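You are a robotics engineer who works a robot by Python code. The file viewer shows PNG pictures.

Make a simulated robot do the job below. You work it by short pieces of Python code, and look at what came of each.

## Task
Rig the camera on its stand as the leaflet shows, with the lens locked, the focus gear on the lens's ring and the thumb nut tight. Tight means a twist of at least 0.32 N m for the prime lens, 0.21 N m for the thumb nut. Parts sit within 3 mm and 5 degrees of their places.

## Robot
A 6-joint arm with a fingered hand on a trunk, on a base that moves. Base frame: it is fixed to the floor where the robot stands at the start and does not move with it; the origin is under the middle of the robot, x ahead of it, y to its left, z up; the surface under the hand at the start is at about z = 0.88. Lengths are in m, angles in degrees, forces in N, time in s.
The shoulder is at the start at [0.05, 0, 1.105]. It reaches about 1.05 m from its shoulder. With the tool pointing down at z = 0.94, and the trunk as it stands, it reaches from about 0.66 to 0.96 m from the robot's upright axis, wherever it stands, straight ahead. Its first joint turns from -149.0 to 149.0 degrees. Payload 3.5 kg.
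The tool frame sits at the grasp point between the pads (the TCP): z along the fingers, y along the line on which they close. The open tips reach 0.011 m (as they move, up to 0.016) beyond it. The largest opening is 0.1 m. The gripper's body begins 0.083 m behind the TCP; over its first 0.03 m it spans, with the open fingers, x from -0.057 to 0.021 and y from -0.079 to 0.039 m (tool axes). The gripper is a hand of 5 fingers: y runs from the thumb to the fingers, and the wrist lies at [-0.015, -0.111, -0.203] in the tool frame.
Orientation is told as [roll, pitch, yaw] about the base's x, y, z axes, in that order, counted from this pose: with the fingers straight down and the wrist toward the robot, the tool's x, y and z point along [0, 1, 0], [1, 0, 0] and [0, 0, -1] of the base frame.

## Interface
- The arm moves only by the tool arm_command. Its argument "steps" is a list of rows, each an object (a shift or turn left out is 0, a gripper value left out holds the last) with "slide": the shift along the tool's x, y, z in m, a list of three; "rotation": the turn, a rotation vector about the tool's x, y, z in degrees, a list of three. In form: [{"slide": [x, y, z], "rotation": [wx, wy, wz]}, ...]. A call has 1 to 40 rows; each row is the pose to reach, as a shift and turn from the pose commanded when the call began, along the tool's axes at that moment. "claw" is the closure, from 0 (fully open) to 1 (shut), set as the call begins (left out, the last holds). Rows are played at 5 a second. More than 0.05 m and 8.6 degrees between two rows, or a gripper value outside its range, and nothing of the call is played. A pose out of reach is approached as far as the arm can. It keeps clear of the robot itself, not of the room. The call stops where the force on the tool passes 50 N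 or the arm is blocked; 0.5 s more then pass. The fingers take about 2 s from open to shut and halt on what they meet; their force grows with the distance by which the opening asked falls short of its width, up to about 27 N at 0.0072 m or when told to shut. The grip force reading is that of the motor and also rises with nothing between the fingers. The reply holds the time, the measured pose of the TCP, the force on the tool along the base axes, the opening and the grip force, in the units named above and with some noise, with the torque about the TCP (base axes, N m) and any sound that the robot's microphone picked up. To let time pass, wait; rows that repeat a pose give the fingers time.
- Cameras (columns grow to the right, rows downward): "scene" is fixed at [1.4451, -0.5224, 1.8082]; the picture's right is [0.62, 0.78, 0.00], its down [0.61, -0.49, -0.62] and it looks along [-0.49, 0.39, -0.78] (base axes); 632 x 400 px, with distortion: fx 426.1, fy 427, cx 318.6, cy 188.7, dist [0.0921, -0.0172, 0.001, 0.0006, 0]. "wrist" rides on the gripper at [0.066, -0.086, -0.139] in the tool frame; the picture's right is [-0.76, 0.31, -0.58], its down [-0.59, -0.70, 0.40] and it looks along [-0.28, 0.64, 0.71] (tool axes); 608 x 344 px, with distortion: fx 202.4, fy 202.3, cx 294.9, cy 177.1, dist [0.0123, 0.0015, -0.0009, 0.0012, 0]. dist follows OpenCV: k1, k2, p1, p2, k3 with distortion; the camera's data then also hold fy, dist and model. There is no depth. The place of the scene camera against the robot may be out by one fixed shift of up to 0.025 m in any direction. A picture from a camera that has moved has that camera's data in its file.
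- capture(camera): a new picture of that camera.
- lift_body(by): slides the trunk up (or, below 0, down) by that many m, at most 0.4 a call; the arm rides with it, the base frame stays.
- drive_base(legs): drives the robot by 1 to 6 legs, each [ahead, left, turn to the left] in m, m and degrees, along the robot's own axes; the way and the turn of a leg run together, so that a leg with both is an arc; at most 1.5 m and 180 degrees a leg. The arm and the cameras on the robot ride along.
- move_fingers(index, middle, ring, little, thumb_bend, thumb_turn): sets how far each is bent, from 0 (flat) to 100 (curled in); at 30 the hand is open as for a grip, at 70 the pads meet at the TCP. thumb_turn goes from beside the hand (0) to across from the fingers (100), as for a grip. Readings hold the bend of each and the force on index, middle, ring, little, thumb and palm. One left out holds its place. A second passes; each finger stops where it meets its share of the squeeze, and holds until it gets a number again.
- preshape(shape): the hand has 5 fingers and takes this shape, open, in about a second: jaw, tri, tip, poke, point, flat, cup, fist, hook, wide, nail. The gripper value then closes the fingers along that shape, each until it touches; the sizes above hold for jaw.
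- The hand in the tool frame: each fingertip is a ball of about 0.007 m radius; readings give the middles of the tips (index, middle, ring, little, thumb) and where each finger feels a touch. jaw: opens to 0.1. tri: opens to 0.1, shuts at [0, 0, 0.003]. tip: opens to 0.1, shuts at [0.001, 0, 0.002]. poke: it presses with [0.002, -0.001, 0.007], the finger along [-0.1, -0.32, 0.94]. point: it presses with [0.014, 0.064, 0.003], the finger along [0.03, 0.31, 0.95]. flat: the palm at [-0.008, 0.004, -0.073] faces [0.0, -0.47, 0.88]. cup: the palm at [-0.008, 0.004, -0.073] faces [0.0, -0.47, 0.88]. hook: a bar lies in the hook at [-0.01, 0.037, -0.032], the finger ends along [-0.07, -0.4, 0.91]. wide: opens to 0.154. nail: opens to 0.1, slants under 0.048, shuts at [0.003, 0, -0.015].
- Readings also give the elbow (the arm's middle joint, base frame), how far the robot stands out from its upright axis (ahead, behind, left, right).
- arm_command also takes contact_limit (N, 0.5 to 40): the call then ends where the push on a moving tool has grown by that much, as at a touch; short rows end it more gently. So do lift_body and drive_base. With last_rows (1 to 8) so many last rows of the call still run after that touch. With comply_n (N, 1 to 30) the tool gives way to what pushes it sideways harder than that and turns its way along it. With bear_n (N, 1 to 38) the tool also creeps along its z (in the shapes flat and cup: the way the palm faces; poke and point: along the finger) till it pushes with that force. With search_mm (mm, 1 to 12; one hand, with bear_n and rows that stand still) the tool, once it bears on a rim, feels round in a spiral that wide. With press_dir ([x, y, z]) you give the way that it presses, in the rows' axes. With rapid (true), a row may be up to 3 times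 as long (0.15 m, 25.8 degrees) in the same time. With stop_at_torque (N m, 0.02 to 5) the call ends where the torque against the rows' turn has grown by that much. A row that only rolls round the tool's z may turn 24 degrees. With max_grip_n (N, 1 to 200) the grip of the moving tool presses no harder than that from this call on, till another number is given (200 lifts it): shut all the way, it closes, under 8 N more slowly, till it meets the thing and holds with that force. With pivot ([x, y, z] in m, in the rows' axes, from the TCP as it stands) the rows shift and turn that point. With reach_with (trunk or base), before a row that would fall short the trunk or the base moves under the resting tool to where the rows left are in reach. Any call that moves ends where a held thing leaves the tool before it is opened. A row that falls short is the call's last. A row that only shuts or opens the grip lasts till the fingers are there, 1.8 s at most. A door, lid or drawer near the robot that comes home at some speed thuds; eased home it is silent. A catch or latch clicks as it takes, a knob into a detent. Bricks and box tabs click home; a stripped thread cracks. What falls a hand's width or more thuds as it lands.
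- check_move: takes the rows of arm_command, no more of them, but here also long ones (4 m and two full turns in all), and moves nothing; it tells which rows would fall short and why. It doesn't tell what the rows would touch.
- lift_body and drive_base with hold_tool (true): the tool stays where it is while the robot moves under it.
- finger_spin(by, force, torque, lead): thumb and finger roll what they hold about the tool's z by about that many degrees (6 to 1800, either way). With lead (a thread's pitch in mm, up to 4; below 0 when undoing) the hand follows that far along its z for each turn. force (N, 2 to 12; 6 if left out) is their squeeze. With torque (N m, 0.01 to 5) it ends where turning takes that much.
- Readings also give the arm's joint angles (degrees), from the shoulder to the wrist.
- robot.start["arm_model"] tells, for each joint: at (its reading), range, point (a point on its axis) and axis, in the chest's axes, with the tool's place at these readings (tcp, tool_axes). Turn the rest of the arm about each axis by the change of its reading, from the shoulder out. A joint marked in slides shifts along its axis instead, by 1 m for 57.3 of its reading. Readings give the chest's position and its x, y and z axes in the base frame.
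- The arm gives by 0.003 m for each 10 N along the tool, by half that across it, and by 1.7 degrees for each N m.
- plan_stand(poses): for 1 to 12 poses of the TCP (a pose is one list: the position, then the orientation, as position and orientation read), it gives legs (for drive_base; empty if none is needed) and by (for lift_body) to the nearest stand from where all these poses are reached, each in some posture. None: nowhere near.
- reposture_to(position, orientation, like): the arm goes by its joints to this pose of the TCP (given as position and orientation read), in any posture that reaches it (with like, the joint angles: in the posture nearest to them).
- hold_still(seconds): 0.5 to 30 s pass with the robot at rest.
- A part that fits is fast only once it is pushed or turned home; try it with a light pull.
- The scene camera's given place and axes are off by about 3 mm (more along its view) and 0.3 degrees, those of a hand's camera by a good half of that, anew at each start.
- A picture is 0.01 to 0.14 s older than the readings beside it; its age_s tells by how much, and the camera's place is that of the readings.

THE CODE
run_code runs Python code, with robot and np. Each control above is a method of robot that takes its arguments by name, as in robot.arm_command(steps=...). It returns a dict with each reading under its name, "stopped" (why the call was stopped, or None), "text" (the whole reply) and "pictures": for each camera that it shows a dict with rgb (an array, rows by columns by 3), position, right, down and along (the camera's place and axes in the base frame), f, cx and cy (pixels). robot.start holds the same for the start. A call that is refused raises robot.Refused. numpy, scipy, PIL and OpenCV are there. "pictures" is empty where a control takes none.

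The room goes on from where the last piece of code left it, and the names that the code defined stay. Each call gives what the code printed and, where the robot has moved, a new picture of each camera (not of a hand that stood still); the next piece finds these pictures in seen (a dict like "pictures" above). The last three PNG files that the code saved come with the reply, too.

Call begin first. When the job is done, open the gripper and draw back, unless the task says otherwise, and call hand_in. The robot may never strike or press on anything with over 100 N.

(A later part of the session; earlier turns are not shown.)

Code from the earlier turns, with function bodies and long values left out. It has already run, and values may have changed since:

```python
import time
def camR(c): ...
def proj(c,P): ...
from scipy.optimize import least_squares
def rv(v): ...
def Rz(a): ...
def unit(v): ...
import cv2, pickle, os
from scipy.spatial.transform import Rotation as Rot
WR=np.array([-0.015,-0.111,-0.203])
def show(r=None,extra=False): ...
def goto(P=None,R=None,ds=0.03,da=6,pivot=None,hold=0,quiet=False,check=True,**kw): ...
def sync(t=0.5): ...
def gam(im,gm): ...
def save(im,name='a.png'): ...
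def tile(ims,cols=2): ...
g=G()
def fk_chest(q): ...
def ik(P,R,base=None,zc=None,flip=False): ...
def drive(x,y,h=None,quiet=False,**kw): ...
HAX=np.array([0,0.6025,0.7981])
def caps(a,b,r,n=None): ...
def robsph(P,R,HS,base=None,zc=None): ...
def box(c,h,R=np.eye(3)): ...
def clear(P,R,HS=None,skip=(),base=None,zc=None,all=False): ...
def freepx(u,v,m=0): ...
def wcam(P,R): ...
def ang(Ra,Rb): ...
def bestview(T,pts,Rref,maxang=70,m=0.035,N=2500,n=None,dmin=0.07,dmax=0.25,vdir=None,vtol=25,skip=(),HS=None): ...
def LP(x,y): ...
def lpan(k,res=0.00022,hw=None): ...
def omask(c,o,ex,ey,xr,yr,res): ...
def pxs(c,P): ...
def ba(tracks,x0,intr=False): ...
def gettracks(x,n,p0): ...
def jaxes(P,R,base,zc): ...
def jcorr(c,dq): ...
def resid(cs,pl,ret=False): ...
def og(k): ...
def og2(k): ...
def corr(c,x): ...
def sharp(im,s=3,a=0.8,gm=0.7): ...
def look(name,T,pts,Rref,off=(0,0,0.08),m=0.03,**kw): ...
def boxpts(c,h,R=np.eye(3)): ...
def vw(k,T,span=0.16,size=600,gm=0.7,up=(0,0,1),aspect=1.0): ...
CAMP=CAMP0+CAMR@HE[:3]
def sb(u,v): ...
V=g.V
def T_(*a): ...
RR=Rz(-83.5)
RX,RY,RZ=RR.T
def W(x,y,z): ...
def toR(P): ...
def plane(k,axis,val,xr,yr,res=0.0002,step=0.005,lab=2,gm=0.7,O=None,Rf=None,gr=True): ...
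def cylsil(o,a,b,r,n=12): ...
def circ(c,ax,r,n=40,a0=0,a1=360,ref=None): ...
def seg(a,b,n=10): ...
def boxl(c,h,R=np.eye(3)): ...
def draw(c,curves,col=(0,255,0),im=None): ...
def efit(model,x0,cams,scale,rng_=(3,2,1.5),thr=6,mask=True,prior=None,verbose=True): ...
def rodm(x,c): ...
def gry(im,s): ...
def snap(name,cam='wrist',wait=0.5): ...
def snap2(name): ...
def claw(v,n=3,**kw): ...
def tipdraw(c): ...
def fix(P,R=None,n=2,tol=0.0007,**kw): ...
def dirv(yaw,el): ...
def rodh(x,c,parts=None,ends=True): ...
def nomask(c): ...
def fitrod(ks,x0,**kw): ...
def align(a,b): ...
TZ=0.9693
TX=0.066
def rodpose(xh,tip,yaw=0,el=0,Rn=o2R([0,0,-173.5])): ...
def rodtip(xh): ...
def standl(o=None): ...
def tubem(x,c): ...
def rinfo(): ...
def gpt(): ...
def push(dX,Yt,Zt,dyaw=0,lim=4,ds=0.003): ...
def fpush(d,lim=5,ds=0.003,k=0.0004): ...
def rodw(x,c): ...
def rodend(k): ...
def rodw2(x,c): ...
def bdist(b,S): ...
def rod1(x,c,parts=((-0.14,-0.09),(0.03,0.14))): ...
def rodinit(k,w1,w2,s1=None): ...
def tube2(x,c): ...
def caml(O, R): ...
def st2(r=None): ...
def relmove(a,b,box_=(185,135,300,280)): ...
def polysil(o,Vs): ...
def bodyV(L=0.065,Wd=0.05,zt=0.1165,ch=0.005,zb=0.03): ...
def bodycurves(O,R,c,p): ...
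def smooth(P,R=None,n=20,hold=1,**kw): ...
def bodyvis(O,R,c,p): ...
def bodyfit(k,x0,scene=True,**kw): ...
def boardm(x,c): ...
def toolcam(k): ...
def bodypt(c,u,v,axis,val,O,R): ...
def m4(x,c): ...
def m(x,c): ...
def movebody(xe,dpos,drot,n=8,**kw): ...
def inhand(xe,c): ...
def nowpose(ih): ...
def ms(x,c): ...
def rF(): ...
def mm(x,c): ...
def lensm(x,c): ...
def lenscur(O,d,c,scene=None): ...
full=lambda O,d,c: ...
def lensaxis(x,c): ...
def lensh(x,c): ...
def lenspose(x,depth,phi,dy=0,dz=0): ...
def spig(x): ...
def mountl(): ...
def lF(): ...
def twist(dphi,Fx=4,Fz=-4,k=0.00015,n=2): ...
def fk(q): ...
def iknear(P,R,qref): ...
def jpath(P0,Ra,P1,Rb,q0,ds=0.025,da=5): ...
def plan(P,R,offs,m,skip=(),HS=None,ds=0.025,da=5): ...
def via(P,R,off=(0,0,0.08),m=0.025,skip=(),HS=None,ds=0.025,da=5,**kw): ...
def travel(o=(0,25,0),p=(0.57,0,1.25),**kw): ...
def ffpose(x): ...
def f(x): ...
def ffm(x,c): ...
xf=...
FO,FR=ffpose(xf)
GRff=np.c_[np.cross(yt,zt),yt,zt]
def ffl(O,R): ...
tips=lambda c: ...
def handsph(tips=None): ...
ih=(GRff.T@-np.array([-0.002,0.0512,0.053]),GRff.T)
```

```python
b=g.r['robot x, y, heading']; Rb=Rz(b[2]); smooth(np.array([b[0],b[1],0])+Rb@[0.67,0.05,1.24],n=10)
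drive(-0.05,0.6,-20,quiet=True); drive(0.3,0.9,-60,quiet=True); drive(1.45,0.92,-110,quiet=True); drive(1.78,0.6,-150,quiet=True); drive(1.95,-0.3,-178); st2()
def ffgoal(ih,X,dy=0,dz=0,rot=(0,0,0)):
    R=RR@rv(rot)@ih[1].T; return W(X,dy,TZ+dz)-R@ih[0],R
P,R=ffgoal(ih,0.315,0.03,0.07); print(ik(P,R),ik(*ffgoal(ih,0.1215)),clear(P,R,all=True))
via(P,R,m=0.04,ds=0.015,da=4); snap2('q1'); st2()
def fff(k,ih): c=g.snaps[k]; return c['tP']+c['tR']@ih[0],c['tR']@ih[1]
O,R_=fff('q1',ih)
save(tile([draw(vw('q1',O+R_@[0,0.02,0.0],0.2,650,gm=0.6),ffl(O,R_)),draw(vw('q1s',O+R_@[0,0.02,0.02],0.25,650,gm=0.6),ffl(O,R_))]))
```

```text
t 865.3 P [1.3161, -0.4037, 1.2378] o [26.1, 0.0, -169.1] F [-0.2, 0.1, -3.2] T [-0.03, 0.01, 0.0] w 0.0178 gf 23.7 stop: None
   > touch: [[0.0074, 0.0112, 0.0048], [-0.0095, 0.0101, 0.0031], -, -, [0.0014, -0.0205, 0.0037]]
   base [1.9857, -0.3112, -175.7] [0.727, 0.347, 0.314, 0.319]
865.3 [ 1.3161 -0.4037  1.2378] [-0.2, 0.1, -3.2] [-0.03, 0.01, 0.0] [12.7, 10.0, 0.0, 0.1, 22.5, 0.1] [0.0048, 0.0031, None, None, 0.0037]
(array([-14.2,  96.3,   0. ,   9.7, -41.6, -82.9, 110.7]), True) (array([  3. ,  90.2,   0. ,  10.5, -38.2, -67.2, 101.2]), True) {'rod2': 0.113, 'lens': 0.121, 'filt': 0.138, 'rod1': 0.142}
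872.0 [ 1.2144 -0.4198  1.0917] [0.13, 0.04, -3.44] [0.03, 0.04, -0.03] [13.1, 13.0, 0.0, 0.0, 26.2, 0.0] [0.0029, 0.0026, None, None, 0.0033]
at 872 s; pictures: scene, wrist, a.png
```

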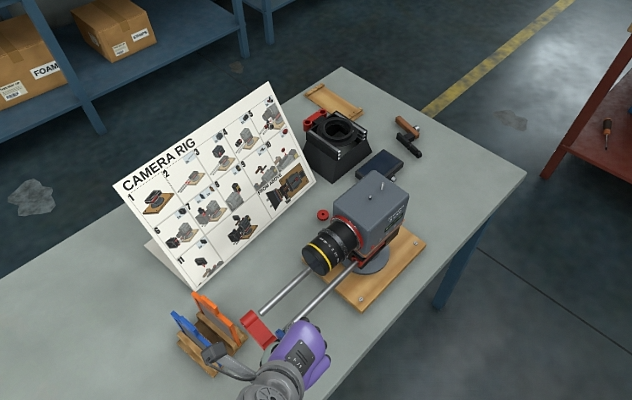

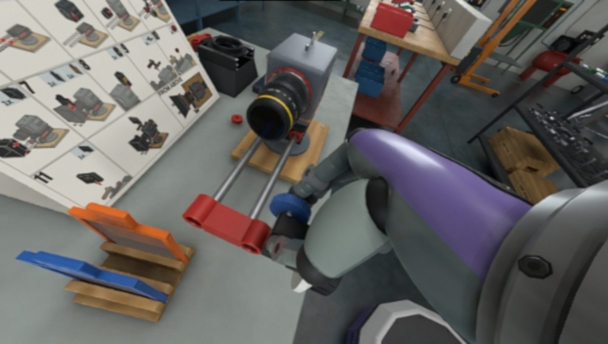

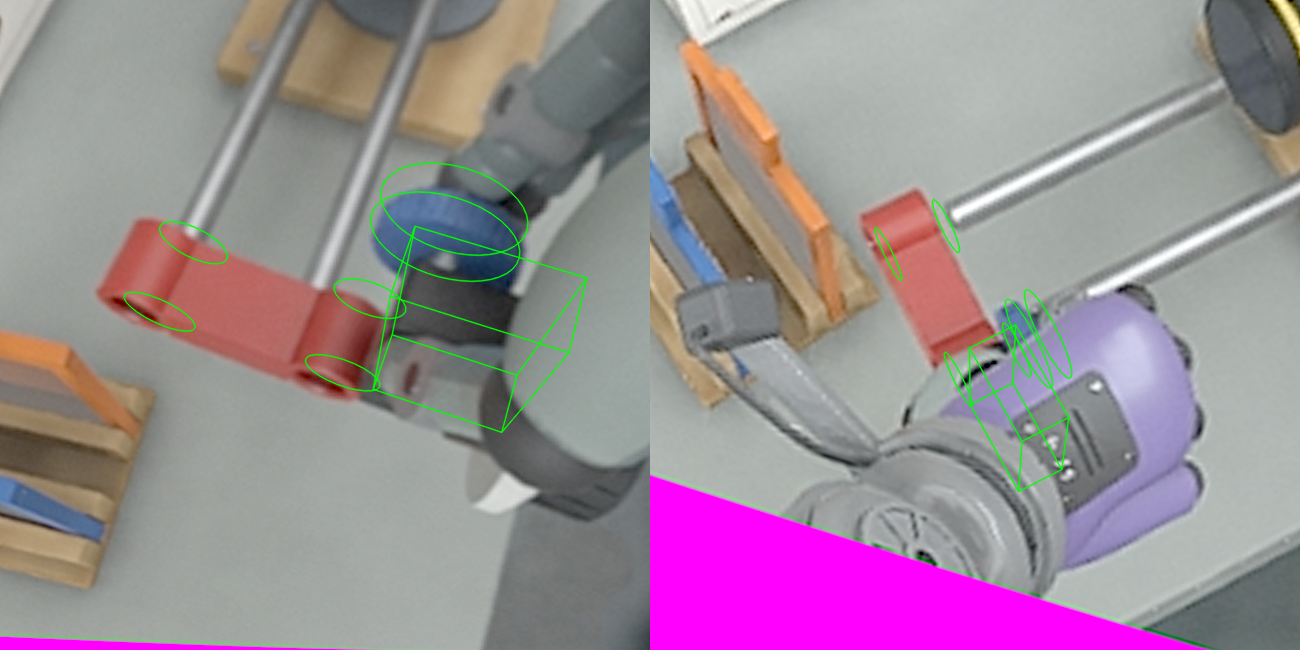

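```python
lib9=r'''
AX={'x':np.array([[0,0,1],[1,0,0],[0,1,0.]]),'y':np.array([[0,1,0],[0,0,1],[1,0,0.]]),'z':np.eye(3)}
def B_(x0,x1,y0,y1,z0,z1,edges=True): return dict(c=np.array([x0+x1,y0+y1,z0+z1])/2,h=np.abs([x1-x0,y1-y0,z1-z0])/2,R=np.eye(3),edges=edges)
def C_(ax,a0,a1,u,v,r,edges=True,hole=False):
    """cylinder along ax from a0 to a1; u,v: the other two coordinates in xyz order"""
    c={'x':[(a0+a1)/2,u,v],'y':[u,(a0+a1)/2,v],'z':[u,v,(a0+a1)/2]}[ax]
    return dict(c=np.array(c,float),h=np.array([r,r,abs(a1-a0)/2]),R=AX[ax],cyl=True,edges=edges,hole=hole)
def L_(a,b,n=14): return dict(line=(np.array(a,float),np.array(b,float)),n=n)
def primpts(prims,o):
    P=[];T=[]
    def line(a,b,n=12):
        t=np.linspace(0.1,0.9,n)[:,None]; P.append(a+(b-a)*t); T.append(np.tile(unit(b-a),(n,1)))
    for b in prims:
        if 'line' in b: line(*b['line'],b['n']); continue
        if not b.get('edges',True): continue
        if b.get('cyl'):
            e1,e2,ax=b['R'].T; r=b['h'][0]; t=np.linspace(0,2*np.pi,36,endpoint=False)[:,None]
            for s in(1,-1):
                P.append(b['c']+ax*s*b['h'][2]+r*(np.cos(t)*e1+np.sin(t)*e2)); T.append(-np.sin(t)*e1+np.cos(t)*e2)
            if not b.get('hole'):
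                v=o-b['c']; v=v-ax*(v@ax); D=max(np.linalg.norm(v),r*1.001); v=unit(v); w=np.cross(ax,v); cs=r/D; sn=np.sqrt(1-cs*cs)
                for s in(1,-1):
                    q=b['c']+r*(v*cs+s*w*sn); line(q-ax*b['h'][2],q+ax*b['h'][2],8)
        else:
            p=boxpts(b['c'],b['h'],b['R'])
            for i in range(8):
                for j in range(i):
                    if bin(i^j).count('1')==1: line(p[i],p[j])
    return np.vstack(P),np.vstack(T)
def visible(prims,P,o,eps=0.0003):
    d=o-P; D=np.linalg.norm(d,axis=1)[:,None]; d=d/D; ts=np.r_[0,np.geomspace(0.0008,0.16,46)]
    Q=(P[:,None]+d[:,None]*np.minimum(ts[None,:,None],D[:,None]*0.95)).reshape(-1,3); Q=np.c_[Q,np.zeros(len(Q))]; ins=np.zeros(len(Q),bool); hole=np.zeros(len(Q),bool)
    for b in prims:
        if 'line' in b: continue
        if b.get('hole'):
            bb=dict(b); bb['h']=b['h']+[0,0,0.001]; hole|=bdist(bb,Q)<eps
        else: ins|=bdist(b,Q)<-eps
    return ~(ins&~hole).reshape(len(P),-1).any(1)
def handocc(c,Pw,grow=0.003):
    if 'tips' not in c: return np.zeros(len(Pw),bool)
    HS=handsph(c['tips']); th=np.array(c['tips'][4]); HS=np.vstack([HS,caps([0.003,-0.022,-0.075],[0,th[1]*0.2-0.034,-0.05],0.018)])
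    if c['rgb'].shape[1]==608: HS=HS[np.linalg.norm(HS[:,:3]-CAMP,axis=1)>0.01]; S=np.c_[c['tP']+HS[:,:3]@c['tR'].T,HS[:,3]]
    else: S=robsph(c['tP'],c['tR'],HS,c['base'],c.get('zc',1.2))
    o=c['position']; d=Pw-o; D=np.linalg.norm(d,axis=1); d=d/D[:,None]; v=S[:,:3]-o; t=d@v.T; m=np.sqrt(np.maximum((v*v).sum(1)[None]-t*t,0))
    return ((m<S[None,:,3]+grow)&(t<D[:,None]+0.004)&(t>0)).any(1)
def ofit(model,x0,cams,scale,prior=0.1,rng_=(3,2,1.3),thr=6,verbose=True,keep=None):
    """model(x,cam)->(O,R,prims)"""
    x0=np.array(x0,float); x=x0.copy(); scale=np.array(scale,float)
    def pw(x,c,vis=False):
        O,R,pr=model(x,c); o=R.T@(c['position']-O); P,T=primpts(pr,o); Pw=O+P@R.T
        if not vis: return Pw
        v=visible(pr,P,o)&~handocc(c,Pw)&((Pw-c['position'])@c['along']>0.02)
        if keep is not None: v&=keep(P,c)
        return Pw,T@R.T,v
    for rg in rng_:
        obs=[]
        for c in cams:
            Pw,T,v=pw(x,c,True); im=gam(c['rgb'],0.7).astype(np.float32); uv=proj(c,Pw); tg=proj(c,Pw+T*0.0005)-uv
            nr=np.c_[-tg[:,1],tg[:,0]]; nr/=np.linalg.norm(nr,axis=1)[:,None]+1e-9; tn=np.c_[nr[:,1],-nr[:,0]]
            s=np.arange(-rg-0.5,rg+0.51,0.125); pp=np.clip(uv[:,None]+s[None,:,None]*nr[:,None],-50,2000)
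            pr=sum(cv2.remap(im,(pp[...,0]+k*tn[:,None,0]).astype(np.float32),(pp[...,1]+k*tn[:,None,1]).astype(np.float32),cv2.INTER_CUBIC) for k in(-1,0,1))/3
            gr=np.sqrt(((pr[:,8:]-pr[:,:-8])**2).mean(-1)); ss=s[4:-4]; j=gr.argmax(1); H,Wd=im.shape[:2]
            ok=v&(gr.max(1)>thr)&(j>0)&(j<len(ss)-1)&(uv[:,0]>3)&(uv[:,0]<Wd-4)&(uv[:,1]>3)&(uv[:,1]<H-4)
            wgt=np.clip(gr-0.7*gr.max(1)[:,None],0,None)*(np.abs(ss[None]-ss[j][:,None])<1.0); so=(wgt*ss).sum(1)/(wgt.sum(1)+1e-9)
            obs.append((uv+so[:,None]*nr,nr,ok,np.clip(gr.max(1)/20,0.3,1)))
        def f(y):
            xx=x0+y*scale
            return np.concatenate([((proj(c,pw(xx,c)[ok])-p[ok])*n[ok]).sum(1)*w[ok] for c,(p,n,ok,w) in zip(cams,obs) if ok.any()]+[y*prior])
        sol=least_squares(f,(x-x0)/scale,loss='soft_l1',f_scale=0.3,max_nfev=12); x=x0+sol.x*scale
    if verbose:
        sd=np.sqrt(np.diag(np.linalg.pinv(sol.jac.T@sol.jac)))*scale*0.6
        print('fit',x,'n',[int(o[2].sum()) for o in obs],'med',np.median(np.abs(sol.fun)).round(2)); 
        if verbose>1: print('  sd',sd)
    return x
def odraw(vc,c,O,R,pr,im=None,col=(0,255,0)):
    o=R.T@(c['position']-O); P,T=primpts(pr,o); Pw=O+P@R.T; v=visible(pr,P,o)&~handocc(c,Pw); im=(vc['rgb'] if im is None else im).copy()
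    for p in proj(vc,Pw[v]):
        if np.abs(p).max()<5000: cv2.circle(im,tuple(np.round(p*16).astype(int)),16,col,-1,cv2.LINE_AA,4)
    return im
def oview(k,model,x,off=(0,0,0),span=0.16,size=600,gm=0.6,**kw):
    c=g.snaps[k]; O,R,pr=model(x,c); return odraw(vw(k,O+R@np.array(off,float),span,size,gm,**kw),c,O,R,pr)
'''
open('lib9.py','w').write(lib9); exec(lib9)
def ffprims(p):
    t,ro,zb,b0,b1,y0,y1,zt,g0,g1,gy,gz,gr=p
    return [C_('x',-t,t,y,0,ro) for y in(0.03,-0.03)]+[C_('x',-t,t,y,0,0.0085,hole=True) for y in(0.03,-0.03)]+[B_(-t,t,-0.03,0.03,-0.0115,zb),B_(b0,b1,y0,y1,-0.005,zt),C_('x',g0,g1,gy,gz,gr),C_('y',0.081,0.09,0.0035,0.018,0.03,edges=False)]
pf=np.array([0.013,0.0119,0.008,-0.006,0.013,0.04,0.08,0.06,-0.0175,-0.0095,0.047,0.055,0.018])
def m(x,c): return np.array(x[:3]),Rz(x[5])@rv([x[3],x[4],0]),ffprims(x[6:])
t0=time.time()
xs_=ofit(m,np.r_[xf[:6],pf],[g.snaps[k] for k in('p1','p2','p3','p4')],[.001]*3+[1]*3+[.001]*13,prior=np.r_[[.1]*4,3,.1,[0.5]*13]); print(time.time()-t0)
save(tile([oview(k,m,xs_,(0,0.03,0.02),0.17,550) for k in('p1','p2','p3','p4')]))
```

```text
fit [   0.6517    0.0541    0.8928   -0.4357   -0.3191 -173.532     0.0133    0.0118    0.0074   -0.0055    0.0134    0.0409    0.078     0.0587   -0.016
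   -0.0089    0.0477    0.0541    0.0183] n [287, 293, 233, 163] med 0.28
9.076370239257812
at 872 s; pictures: a.png
```

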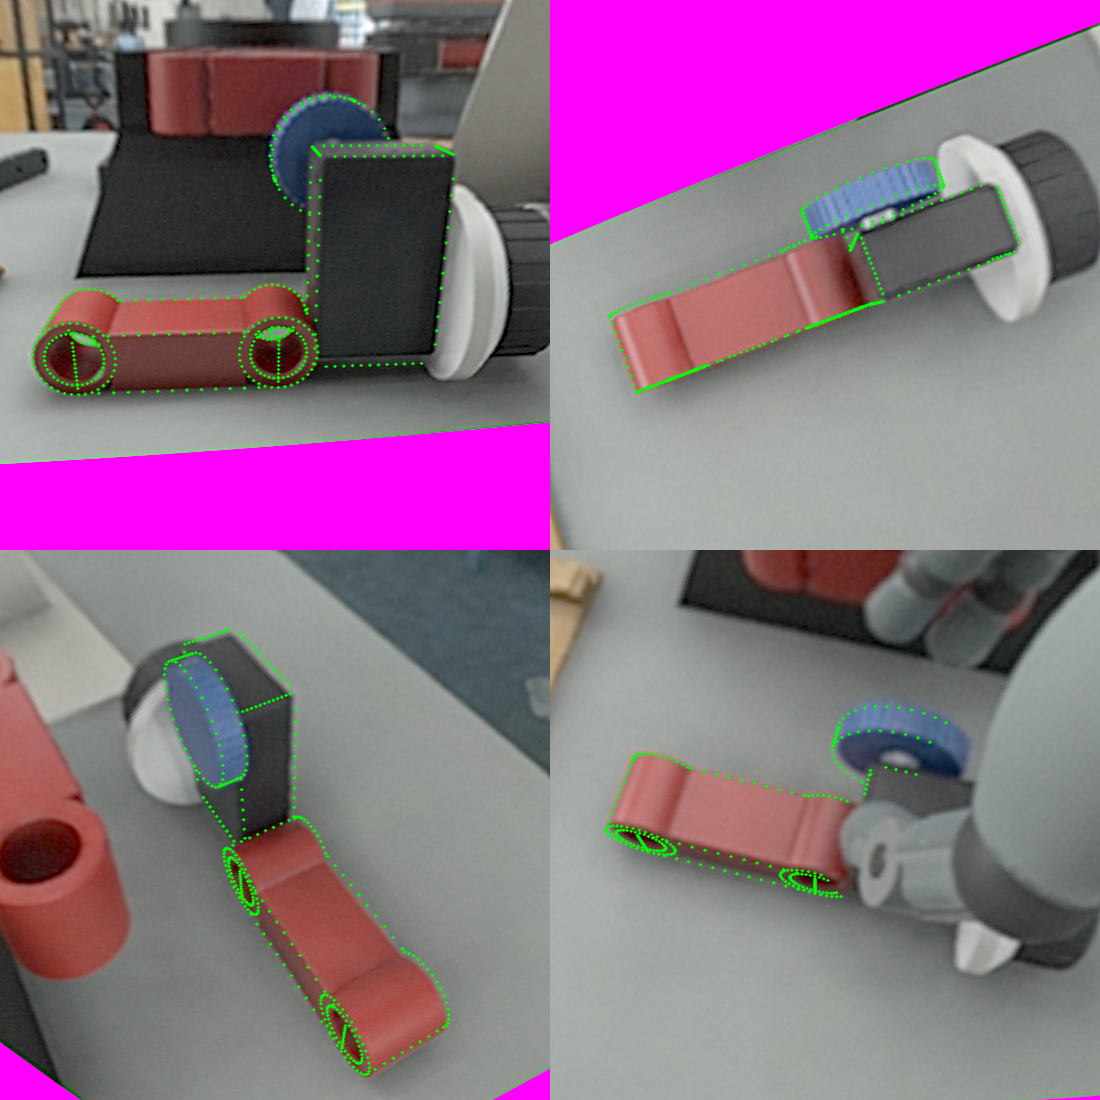

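```python
pf=xs_[6:].copy(); FFP=ffprims(pf); FFP[4]=B_(-pf[0],pf[0],-0.0205,0.0205,-0.0115,pf[2])
def mkin(ih,prims,piv=(0,0,0)):
    piv=np.array(piv,float)
    def m(x,c):
        Rd=rv(x[3:6]); O=ih[0]+ih[1]@(x[:3]+piv-Rd@piv); O=c['tP']+c['tR']@O
        if c['rgb'].shape[1]==632 and len(x)>6: O=O+c['right']*x[6]+c['down']*x[7]
        return O,c['tR']@ih[1]@Rd,prims
    return m
def newih(ih,x,piv=(0,0,0)):
    piv=np.array(piv,float); Rd=rv(x[3:6]); return ih[0]+ih[1]@(x[:3]+piv-Rd@piv),ih[1]@Rd
def objnow(ih): return toR(g.P+g.R@ih[0]),Rot.from_matrix(RR.T@g.R@ih[1]).as_rotvec(degrees=True)
piv=(0,0.05,0.05); m=mkin(ih,FFP,piv)
def f(x):
    O,R,_=m(np.r_[x,0,0],g.snaps['q1'])
    pr_=[('q1',[0.0133,-0.03,0],(132,311)),('q1',[0.0133,0.03,0],(327,381)),('q1',[0.0133,-0.0418,0.002],(99,294)),('q1',[-0.0133,-0.04,0.005],(138,221)),('q1',[-0.007,0.0477,0.058],(443,260)),('q1s',[0.0133,-0.04,0.006],(211,217)),('q1s',[-0.0133,-0.04,0.006],(267,189))]
    return np.r_[np.concatenate([proj(V[k],O+R@p)[0]-uv for k,p,uv in pr_]),x[1:3]*2000]
sol=least_squares(f,np.zeros(6),x_scale=[.001]*3+[1]*3); print(sol.x,sol.fun.round(1))
sc8=[.001]*3+[1]*3+[.001]*2
xq=ofit(m,np.r_[sol.x,0,0],[g.snaps['q1'],g.snaps['q1s']],sc8,prior=np.array([.1,.3,.3,.1,.1,.1,1,1]),verbose=2)
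save(tile([oview('q1',m,xq,(0,0.02,0.02),0.15,600),oview('q1s',m,xq,(0,0.02,0.02),0.15,600)]))
ihf=newih(ih,xq,piv); print(objnow(ihf))
```

```text
[ 0.0062  0.0003  0.0002 -5.2216  2.3075  0.162 ] [ 3.2  0.9 -3.5 -0.7 -1.7  2.2  0.7 -1.9  0.5 -0.3 -1.5  1.1  2.  -0.8  0.6  0.5]
fit [ 0.007   0.0001 -0.0019 -5.8342  2.0924 -0.6337 -0.0003  0.0007] n [243, 219] med 0.38
  sd [0.0006 0.0002 0.001  0.2686 0.4227 0.1927 0.0003 0.0002]
(array([0.3196, 0.0261, 1.042 ]), array([-5.6379,  2.0836, -0.4302]))
at 872 s; pictures: a.png
```

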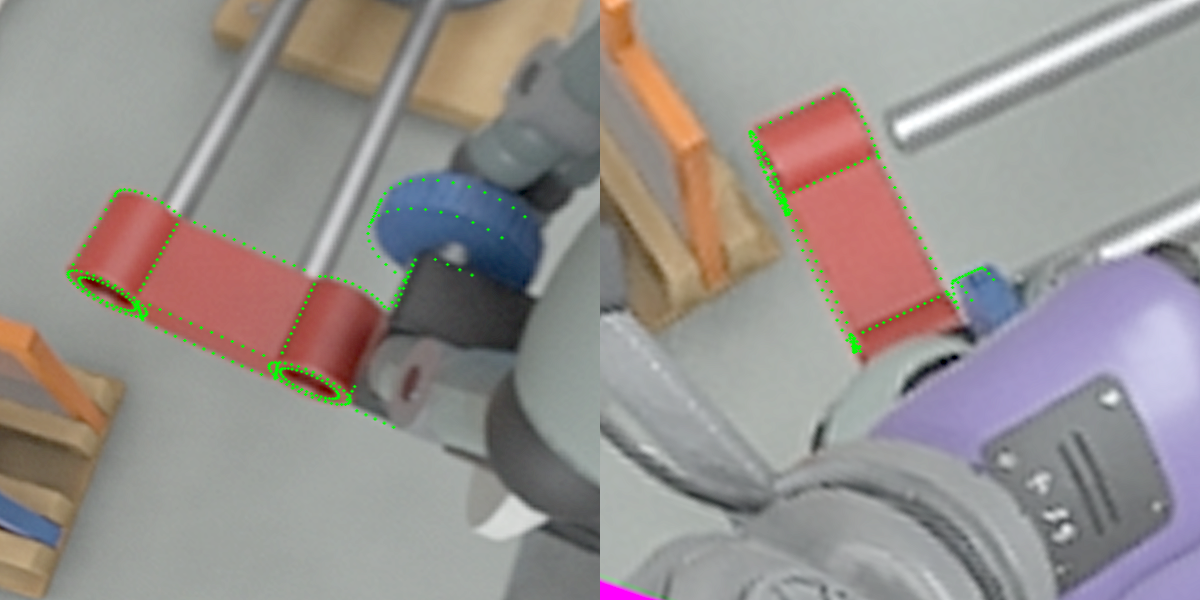

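```python
P,R=ffgoal(ihf,0.308,0,0.03); smooth(P,R,n=10); P,R=ffgoal(ihf,0.307,0,-0.001); smooth(P,R,n=8); fix(P,R); snap2('q2'); print(g.r['touch'],objnow(ihf))
m=mkin(ihf,FFP,piv); pr8=np.array([.1,.3,.3,.1,.1,.1,1,1])
xq=ofit(m,np.zeros(8),[g.snaps['q2'],g.snaps['q2s']],sc8,prior=pr8); ih2=newih(ihf,xq,piv); print(objnow(ih2))
def rodsm(x,c):
    out=[]
    for y,dy,z in((0.03,x[0],x[2]),(-0.03,x[1],x[2])):
        a=W(TX,y,TZ);b=W(0.2855,y+dy,z); out+=cylsil(c['position'],a+(b-a)*0.6,a+(b-a)*0.93,x[3],14)
    return out
xr2=efit(rodsm,[0,0,0.968,0.0072],[g.snaps['q2']],[.001,.001,.001,.0005],prior=np.array([.1,.1,3,.1]),rng_=(2,1.5),mask=False)
ims=[]
for k in('q2','q2s'):
    im=oview(k,m,xq,(-0.02,0.0,0.0),0.15,600); ims.append(draw(V[k],rodsm(xr2,V[k])+[circ(W(0.2855,y+dy,xr2[2]),RX,0.0075) for y,dy in((0.03,xr2[0]),(-0.03,xr2[1]))],(255,255,0),im))
save(tile(ims))
```

```text
[[0.0101, 0.0094, 0.0046], [-0.0084, 0.0099, 0.0036], None, None, [0.0, -0.0204, 0.0025]] (array([0.3066, 0.0001, 0.9686]), array([ 0.1727,  0.2226, -0.0203]))
fit [-0.001   0.0003 -0.005  -0.8448  1.4813 -0.672  -0.0019 -0.0006] n [228, 137] med 0.39
(array([ 0.3037, -0.0003,  0.9643]), array([-0.6732,  1.705 , -0.6884]))
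fit [0.0009 0.     0.968  0.0073] n 52 med 0.08
at 878 s; pictures: scene, wrist, a.png
```

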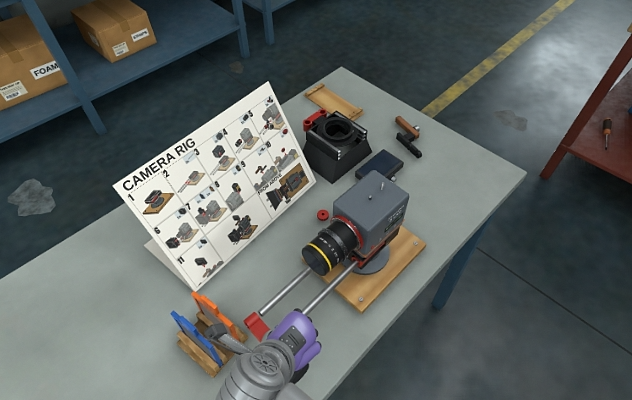

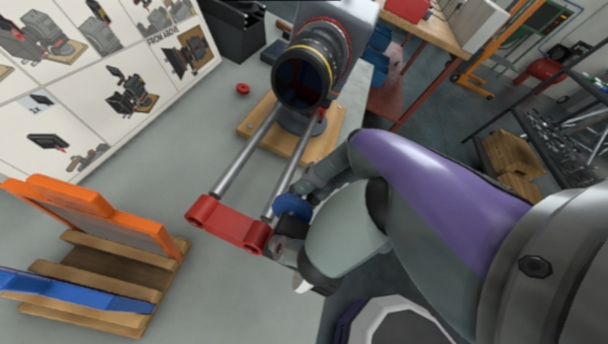

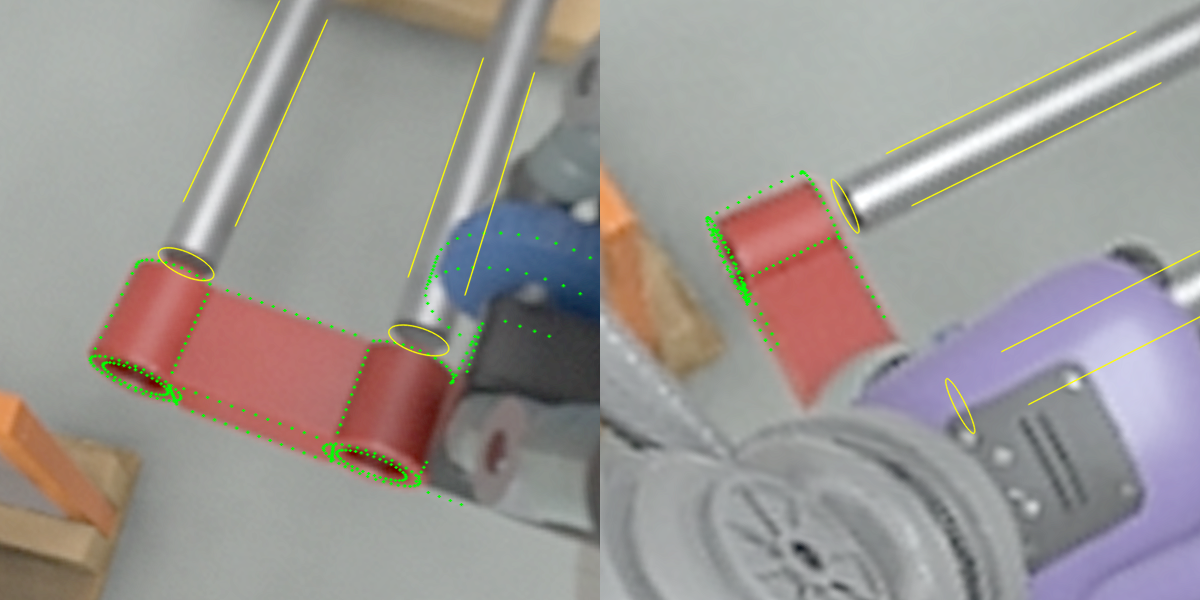

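```python
best=None
for r0 in(0,-1.5,-3):
    xq=ofit(m,[0,0,0,r0,0,0,0,0],[g.snaps['q2'],g.snaps['q2s']],sc8,prior=np.array([1,6,6,.05,1,1,1,1]),rng_=(2.5,1.5,1.2))
    ih2=newih(ihf,xq,piv); print(objnow(ih2))
ims=[]
for k in('q2','q2s'):
    im=oview(k,m,xq,(-0.01,0.02,0.01),0.15,600); ims.append(draw(V[k],[circ(W(0.2855,y+dy,xr2[2]),RX,0.0075) for y,dy in((0.03,xr2[0]),(-0.03,xr2[1]))],(255,255,0),im))
save(tile(ims))
```

```text
fit [ 0.0007  0.0001 -0.      0.534   1.6997 -0.9499 -0.0012 -0.0008] n [211, 136] med 0.44
(array([0.305 , 0.0006, 0.9681]), array([ 0.7052,  1.9237, -0.9687]))
fit [ 0.0009  0.     -0.     -0.084   1.553  -1.1179 -0.0015 -0.001 ] n [199, 121] med 0.39
(array([0.3051, 0.0001, 0.9686]), array([ 0.0868,  1.7773, -1.1356]))
fit [ 0.0008  0.     -0.     -0.6517  1.3323 -1.1999 -0.0011 -0.0006] n [183, 118] med 0.34
(array([ 0.3052, -0.0004,  0.9692]), array([-0.4811,  1.5568, -1.2169]))
at 878 s; pictures: a.png
```

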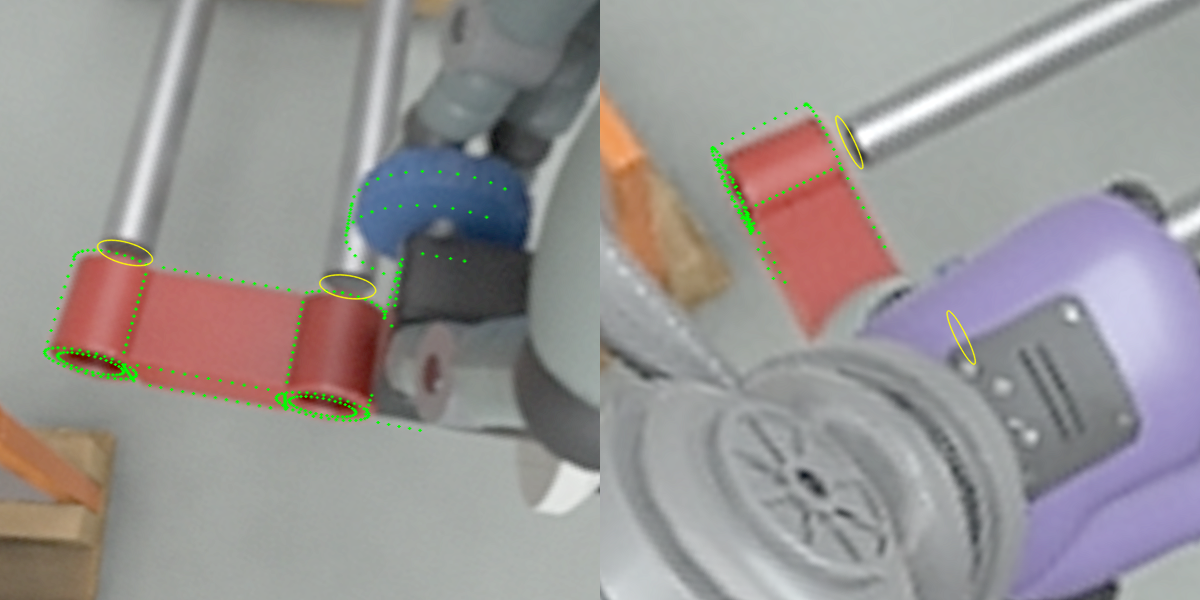

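```python
ims=[]
for k in('p5','q1','q2'):
    c=toolcam(k); print(c['position'],c['along']); vc=vw(c,ihf[0]+ihf[1]@[0,0.02,0.02],0.13,560,gm=0.6,up=ihf[1][:,2]); c2=dict(c); c2.pop('tips')
    ims.append(odraw(vc,c2,ihf[0],ihf[1],FFP))
save(tile(ims,3))
```

```text
[ 0.0654 -0.0835 -0.1348] [-0.2859  0.6421  0.7113]
[ 0.0646 -0.0848 -0.1362] [-0.2833  0.6402  0.7141]
[ 0.0653 -0.0831 -0.1348] [-0.2833  0.6413  0.7131]
at 878 s; pictures: a.png
```

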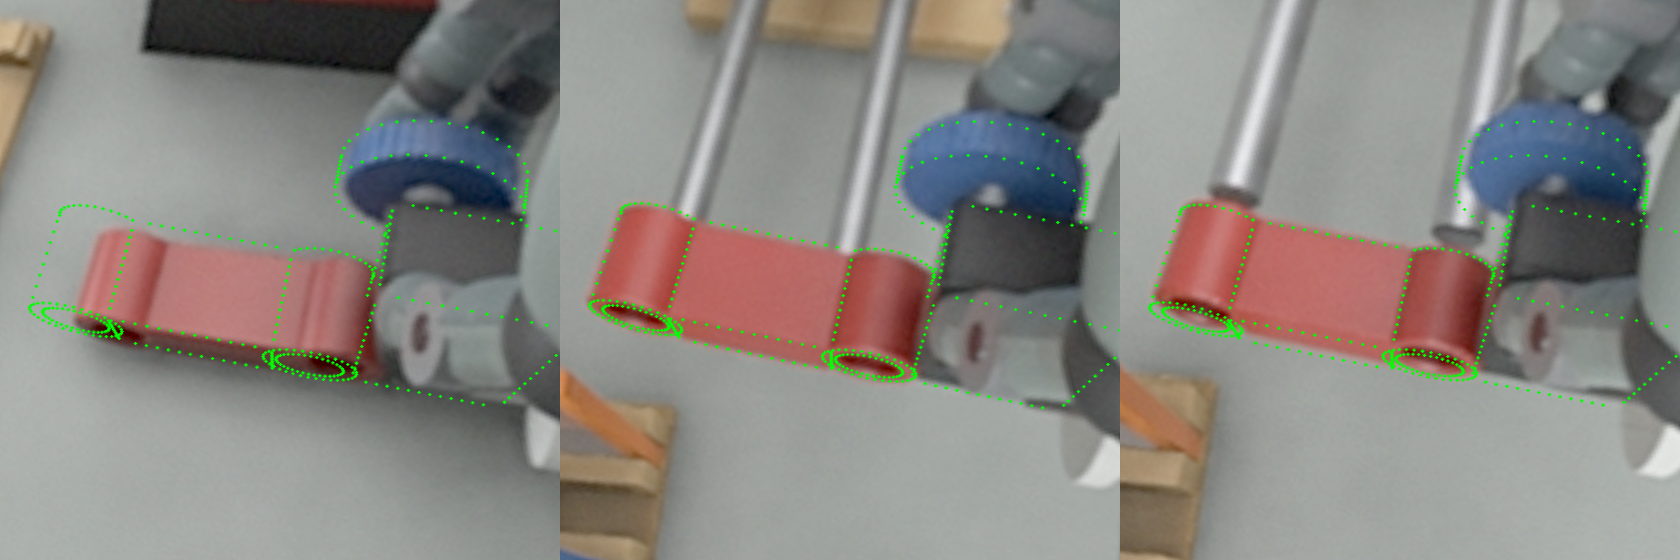

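```python
ks=[k for k,c in g.snaps.items() if 'tips' in c and c['rgb'].shape[1]==608]
Pc=np.array([toolcam(k)['position'] for k in ks]); print(len(ks),Pc.mean(0),Pc.std(0))
Rm=Rot.from_matrix([camR(toolcam(k)) for k in ks]); print((Rm*Rm.mean().inv()).as_rotvec(degrees=True).std(0))
CAMP=Pc.mean(0); CAMR=Rm.mean().as_matrix()
def fuse(c):
    Rc=camR(c); R=Rot.from_matrix([c['tR'],Rc@CAMR.T]).mean().as_matrix(); P=(c['tP']+c['position']-R@CAMP)/2
    c['tP'],c['tR']=P,R; c['position']=P+R@CAMP; c['right'],c['down'],c['along']=(R@CAMR).T; return c
for k in ks:
    fuse(g.snaps[k])
    if k+'s' in g.snaps: g.snaps[k+'s']['tP']=g.snaps[k]['tP']; g.snaps[k+'s']['tR']=g.snaps[k]['tR']
_snap1=snap
def snap(name,cam='wrist',wait=0.5):
    c=_snap1(name,cam,wait); c['zc']=g.r['chest position'][2]
    if cam=='wrist': fuse(c); g.P,g.R=c['tP'].copy(),c['tR'].copy()
    return c
g.P,g.R=g.snaps['q2']['tP'].copy(),g.snaps['q2']['tR'].copy()
ims=[]
for k in('q1','q2'):
    c=toolcam(k); vc=vw(c,ihf[0]+ihf[1]@[0,0.02,0.02],0.11,750,gm=0.6,up=ihf[1][:,2]); c2=dict(c); c2.pop('tips'); V[k+'t']=vc
    ims.append(odraw(vc,c2,ihf[0],ihf[1],FFP))
save(tile(ims,2))
```

```text
77 [ 0.0658 -0.0843 -0.1351] [0.001  0.0009 0.0009]
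[0.0834 0.0798 0.0814]
at 878 s; pictures: a.png
```

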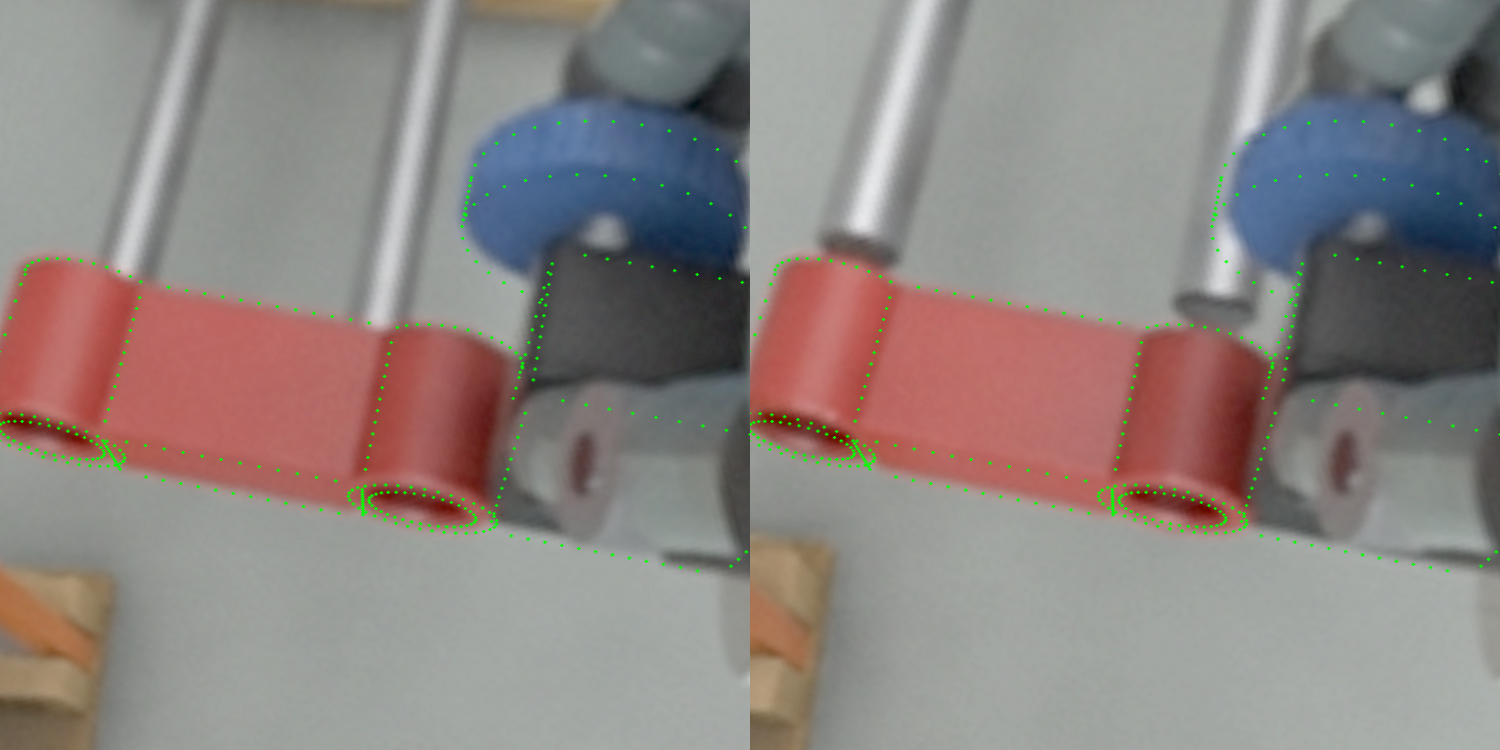

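```python
def f(x):
    ih_=newih(ihf,x,piv); vc=V['q2t']
    pr_=[([0.0133,-0.03,0],(52,437)),([0.0133,0.03,0],(425,507)),([-0.0133,-0.0335,0.0112],(60,254)),([-0.0133,0.0285,0.0118],(435,326)),([-0.016,0.0477,0.0724],(610,98)),([-0.0125,0.0294,0.0545],(478,195)),([-0.0055,0.0409,0.0587],(562,240))]
    return np.r_[np.concatenate([proj(vc,ih_[0]+ih_[1]@p)[0]-uv for p,uv in pr_])*[1,1,1,1,.2,1,.2,1,.1,1,1,.1,.5,.5]/4,((ih_[0]+ih_[1]@[-0.0013,0.05,0.05])[1]+0.0052)/0.0005,x[2]/0.002]
sol=least_squares(f,np.zeros(6),x_scale=[.001]*3+[1]*3); print(sol.x,sol.fun.round(1)); ih3=newih(ihf,sol.x,piv); print(objnow(ih3))
m=mkin(ih3,FFP,piv)
xq=ofit(m,np.zeros(8),[g.snaps['q2'],g.snaps['q2s']],sc8,prior=np.array([4,.5,.5,.1,.1,.1,.5,.5]),rng_=(1.5,1.2),verbose=2); ih4=newih(ih3,xq,piv); print(objnow(ih4))
xr2=efit(rodsm,[0,0,0.968,0.0072],[g.snaps['q2']],[.001,.001,.001,.0005],prior=np.array([.1,.1,3,.1]),rng_=(2,1.5),mask=False)
ims=[]
for k in('q2','q2s'):
    im=oview(k,m,xq,(-0.01,0.02,0.01),0.13,600); ims.append(draw(V[k],[circ(W(0.2855,y+dy,xr2[2]),RX,0.0075) for y,dy in((0.03,xr2[0]),(-0.03,xr2[1]))],(255,255,0),im))
save(tile(ims))
```

```text
[-0.0026  0.0007  0.0003 -0.2139 -3.2704 -0.3302] [ 0.1  0.  -0.2  0.5  0.3  0.1  0.7 -0.6  1.   0.7 -0.3 -0.3  0.2 -1.5  0.   0.1]
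(array([0.306 , 0.0006, 0.9689]), array([-0.0837, -3.0523, -0.3445]))
fit [-0.     -0.0003 -0.0021 -0.0511  0.8154 -0.3758 -0.0013 -0.0013] n [249, 120] med 0.51
  sd [0.0002 0.0002 0.0006 0.2273 0.3396 0.198  0.0004 0.0004]
(array([0.3051, 0.0003, 0.9668]), array([-0.1223, -2.2371, -0.7221]))
fit [0.001  0.0001 0.968  0.0073] n 51 med 0.09
at 878 s; pictures: a.png
```

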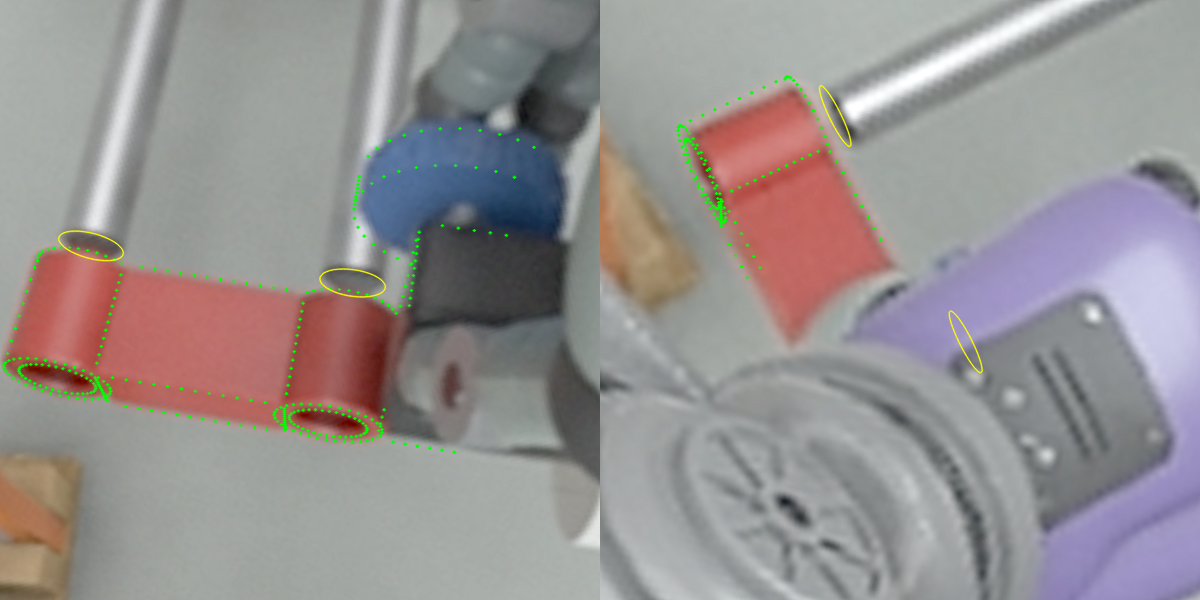

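```python
ihf=((ih3[0]+ih4[0])/2,Rot.from_matrix([ih3[1],ih4[1]]).mean().as_matrix())
def moveobj(ih,pos=None,rot=None,dpos=None,n=4,hold=2,**kw):
    p,w=objnow(ih); O=W(*p); Rd=np.eye(3) if rot is None else RR@rv(rot)@rv(w).T@RR.T
    d=np.zeros(3) if dpos is None else np.array(dpos,float)
    if pos is not None: d=d+np.array([0 if a is None else a-b for a,b in zip(pos,p)])
    return smooth(g.cP+(Rd-np.eye(3))@(g.P-O)+RR@d,Rd@g.cR,n=n,hold=hold,**kw)
def oF(ih,wt=None):
    r=g.r; F=RR.T@np.array(r.get('mean force',r['contact_force'])); p,w=objnow(ih); T=RR.T@np.array(r['torque'])+np.cross(toR(g.P)-p,F)
    print('obj',p,w.round(1),'F',F.round(1),'T',T.round(2),'fing',round(sum(r['finger forces']),1),'STOP' if r['stopped'] else '',r.get('sound','')); return F,T
moveobj(ihf,(0.303,0.0005,0.968),(0,0,0)); oF(ihf)
for i in range(9):
    goto(g.cP-RX*0.002,quiet=True,hold=2,check=False); F,T=oF(ihf)
    if F[0]>2.5: break
snap2('q3')
```

```text
obj [ 0.3025 -0.0025  0.9664] [-0.2 -0.1 -0. ] F [ 0.5 -0.4 -2.9] T [-0.14  0.03 -0.02] fing 45.6  
obj [ 0.2999 -0.0003  0.966 ] [-0.2 -0.1 -0. ] F [-0.1  0.1 -3.6] T [-0.18 -0.01 -0.  ] fing 46.3  
obj [ 0.2985 -0.0009  0.966 ] [-0.2 -0.1 -0. ] F [-0.2 -0.1 -3.2] T [-0.21 -0.02  0.03] fing 46.9  
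obj [ 0.2968 -0.0014  0.9666] [-0.1 -0.3  0.1] F [ 1.7  0.4 -3.4] T [-0.21 -0.05 -0.07] fing 47.4  
obj [ 0.295  -0.0001  0.9658] [-0.3 -0.5  0.2] F [ 3.9  0.4 -3.1] T [-0.21  0.05 -0.13] fing 47.3
at 883 s; pictures: scene, wrist
```

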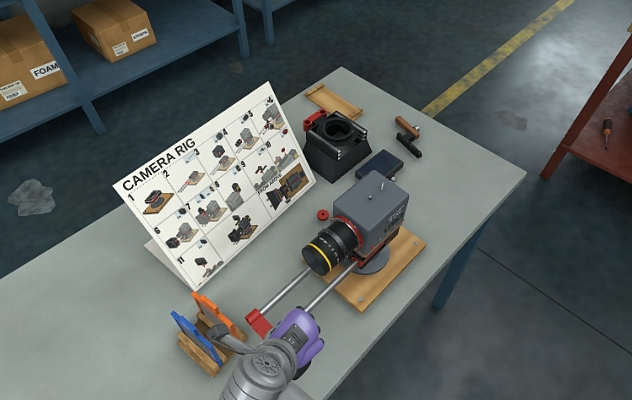

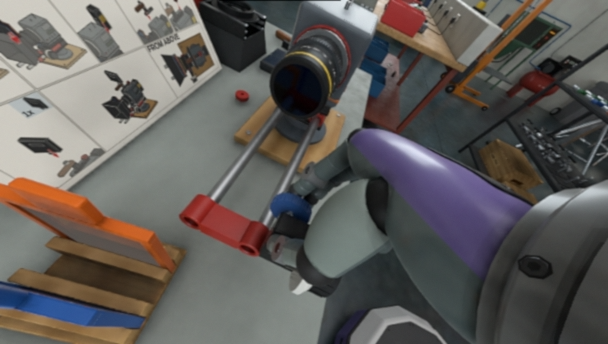

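```python
goto(g.cP+RX*0.005,quiet=True,hold=1); goto(g.cP+RZ*0.002+RY*0.0012,quiet=True,hold=2); snap2('q4'); oF(ihf)
m=mkin(ihf,FFP,piv)
save(tile([oview(k,m,np.zeros(8),(-0.01,0.0,0.0),0.11,700) for k in('q3','q4')]))
```

```text
obj [0.299  0.0004 0.969 ] [-0.2 -0.2  0. ] F [ 0.6 -0.  -3. ] T [-0.15  0.04 -0.02] fing 46.5
at 885 s; pictures: scene, wrist, a.png
```

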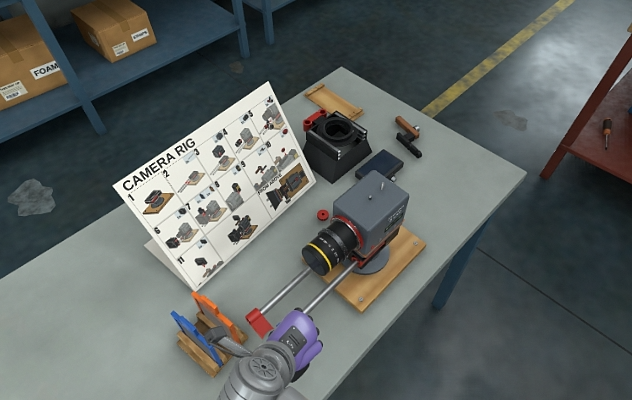

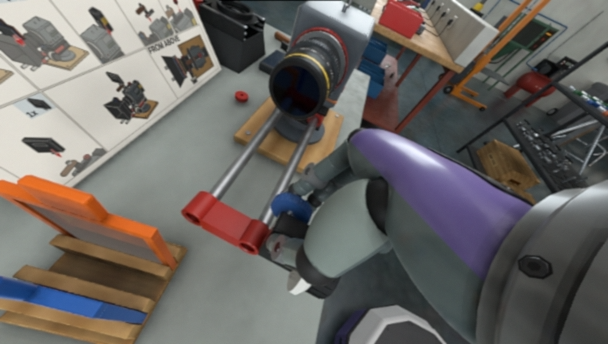

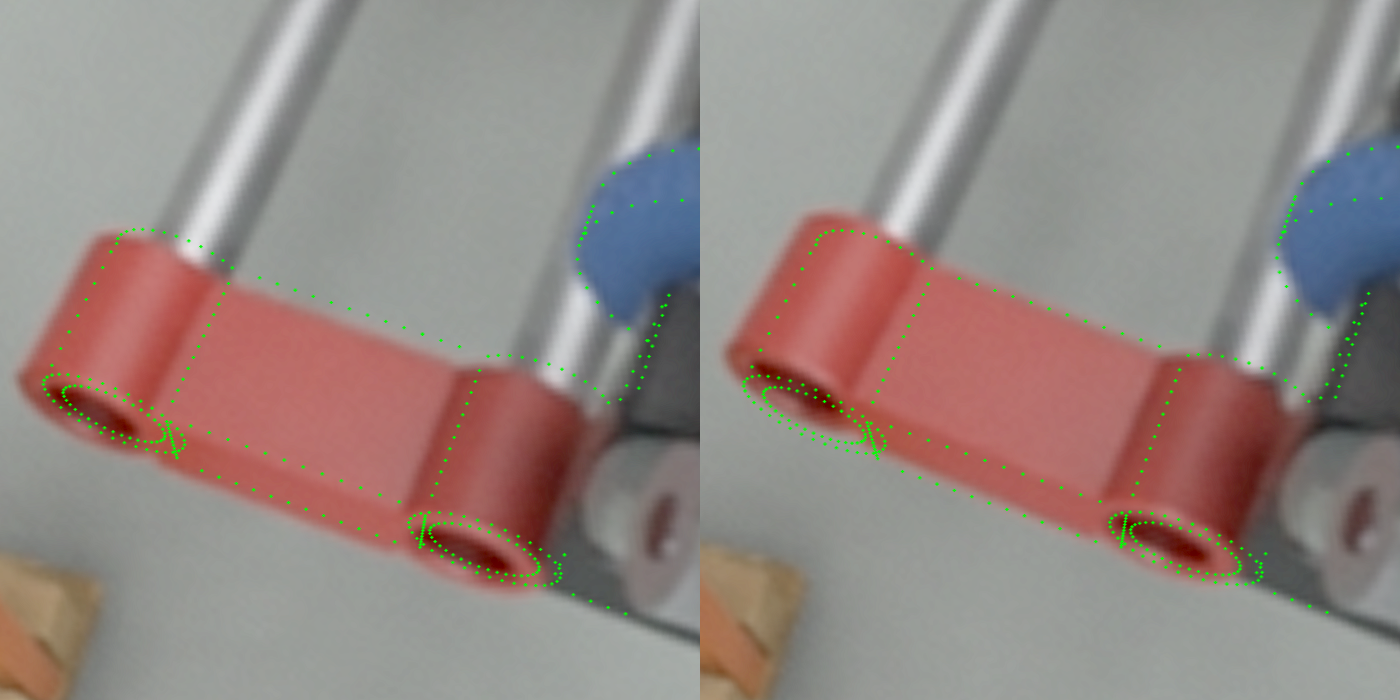

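```python
def refit(ih,k,prims,piv,starts,prior,rng_=(2.5,1.5,1.2),scene=False):
    m=mkin(ih,prims,piv); cams=[g.snaps[k]]+([g.snaps[k+'s']] if scene else [])
    x=ofit(m,np.r_[starts,0,0],cams,sc8,prior=np.r_[prior,.5,.5],rng_=rng_); return newih(ih,x,piv),x,m
ih5,xq,m=refit(ihf,'q4',FFP,piv,[0,0,0,-2.3,0,1.5],[2,3,3,.1,.3,.2]); print(objnow(ih5))
xr2=efit(rodsm,[0,0,0.968,0.0072],[g.snaps['q4']],[.001,.001,.001,.0005],prior=np.array([.1,.1,3,.1]),rng_=(2,1.5),mask=False)
im1=oview('q4',m,xq,(-0.01,0.01,0.01),0.13,600)
moveobj(ih5,(0.3025,(xr2[0]+xr2[1])/2,0.968),(0,0,0),n=3); snap('q5'); ih6,xq,m=refit(ih5,'q5',FFP,piv,[0,0,0,0,0,0],[2,3,3,.1,.3,.2]); oF(ih6)
xr2=efit(rodsm,[0,0,0.968,0.0072],[g.snaps['q5']],[.001,.001,.001,.0005],prior=np.array([.1,.1,3,.1]),rng_=(2,1.5),mask=False)
save(tile([im1,oview('q5',m,xq,(-0.01,0.01,0.01),0.13,600)]))
```

```text
fit [-0.     -0.0004 -0.     -2.3836 -0.3426 -0.3507  0.      0.    ] n [213] med 0.28
(array([ 0.299 , -0.002 ,  0.9711]), array([-2.6119, -0.5065, -0.3105]))
fit [ 0.0001 -0.0009  0.968   0.0074] n 49 med 0.13
fit [-0.0001 -0.0001 -0.     -0.9573  0.1807  1.5161  0.      0.    ] n [229] med 0.4
obj [0.3055 0.0004 0.9665] [-0.9 -0.1  1.7] F [-0.2  0.4 -3.2] T [-0.24 -0.01  0.03] fing 50.0  
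fit [ 0.     -0.0004  0.968   0.0073] n 49 med 0.08
at 887 s; pictures: scene, wrist, a.png
```

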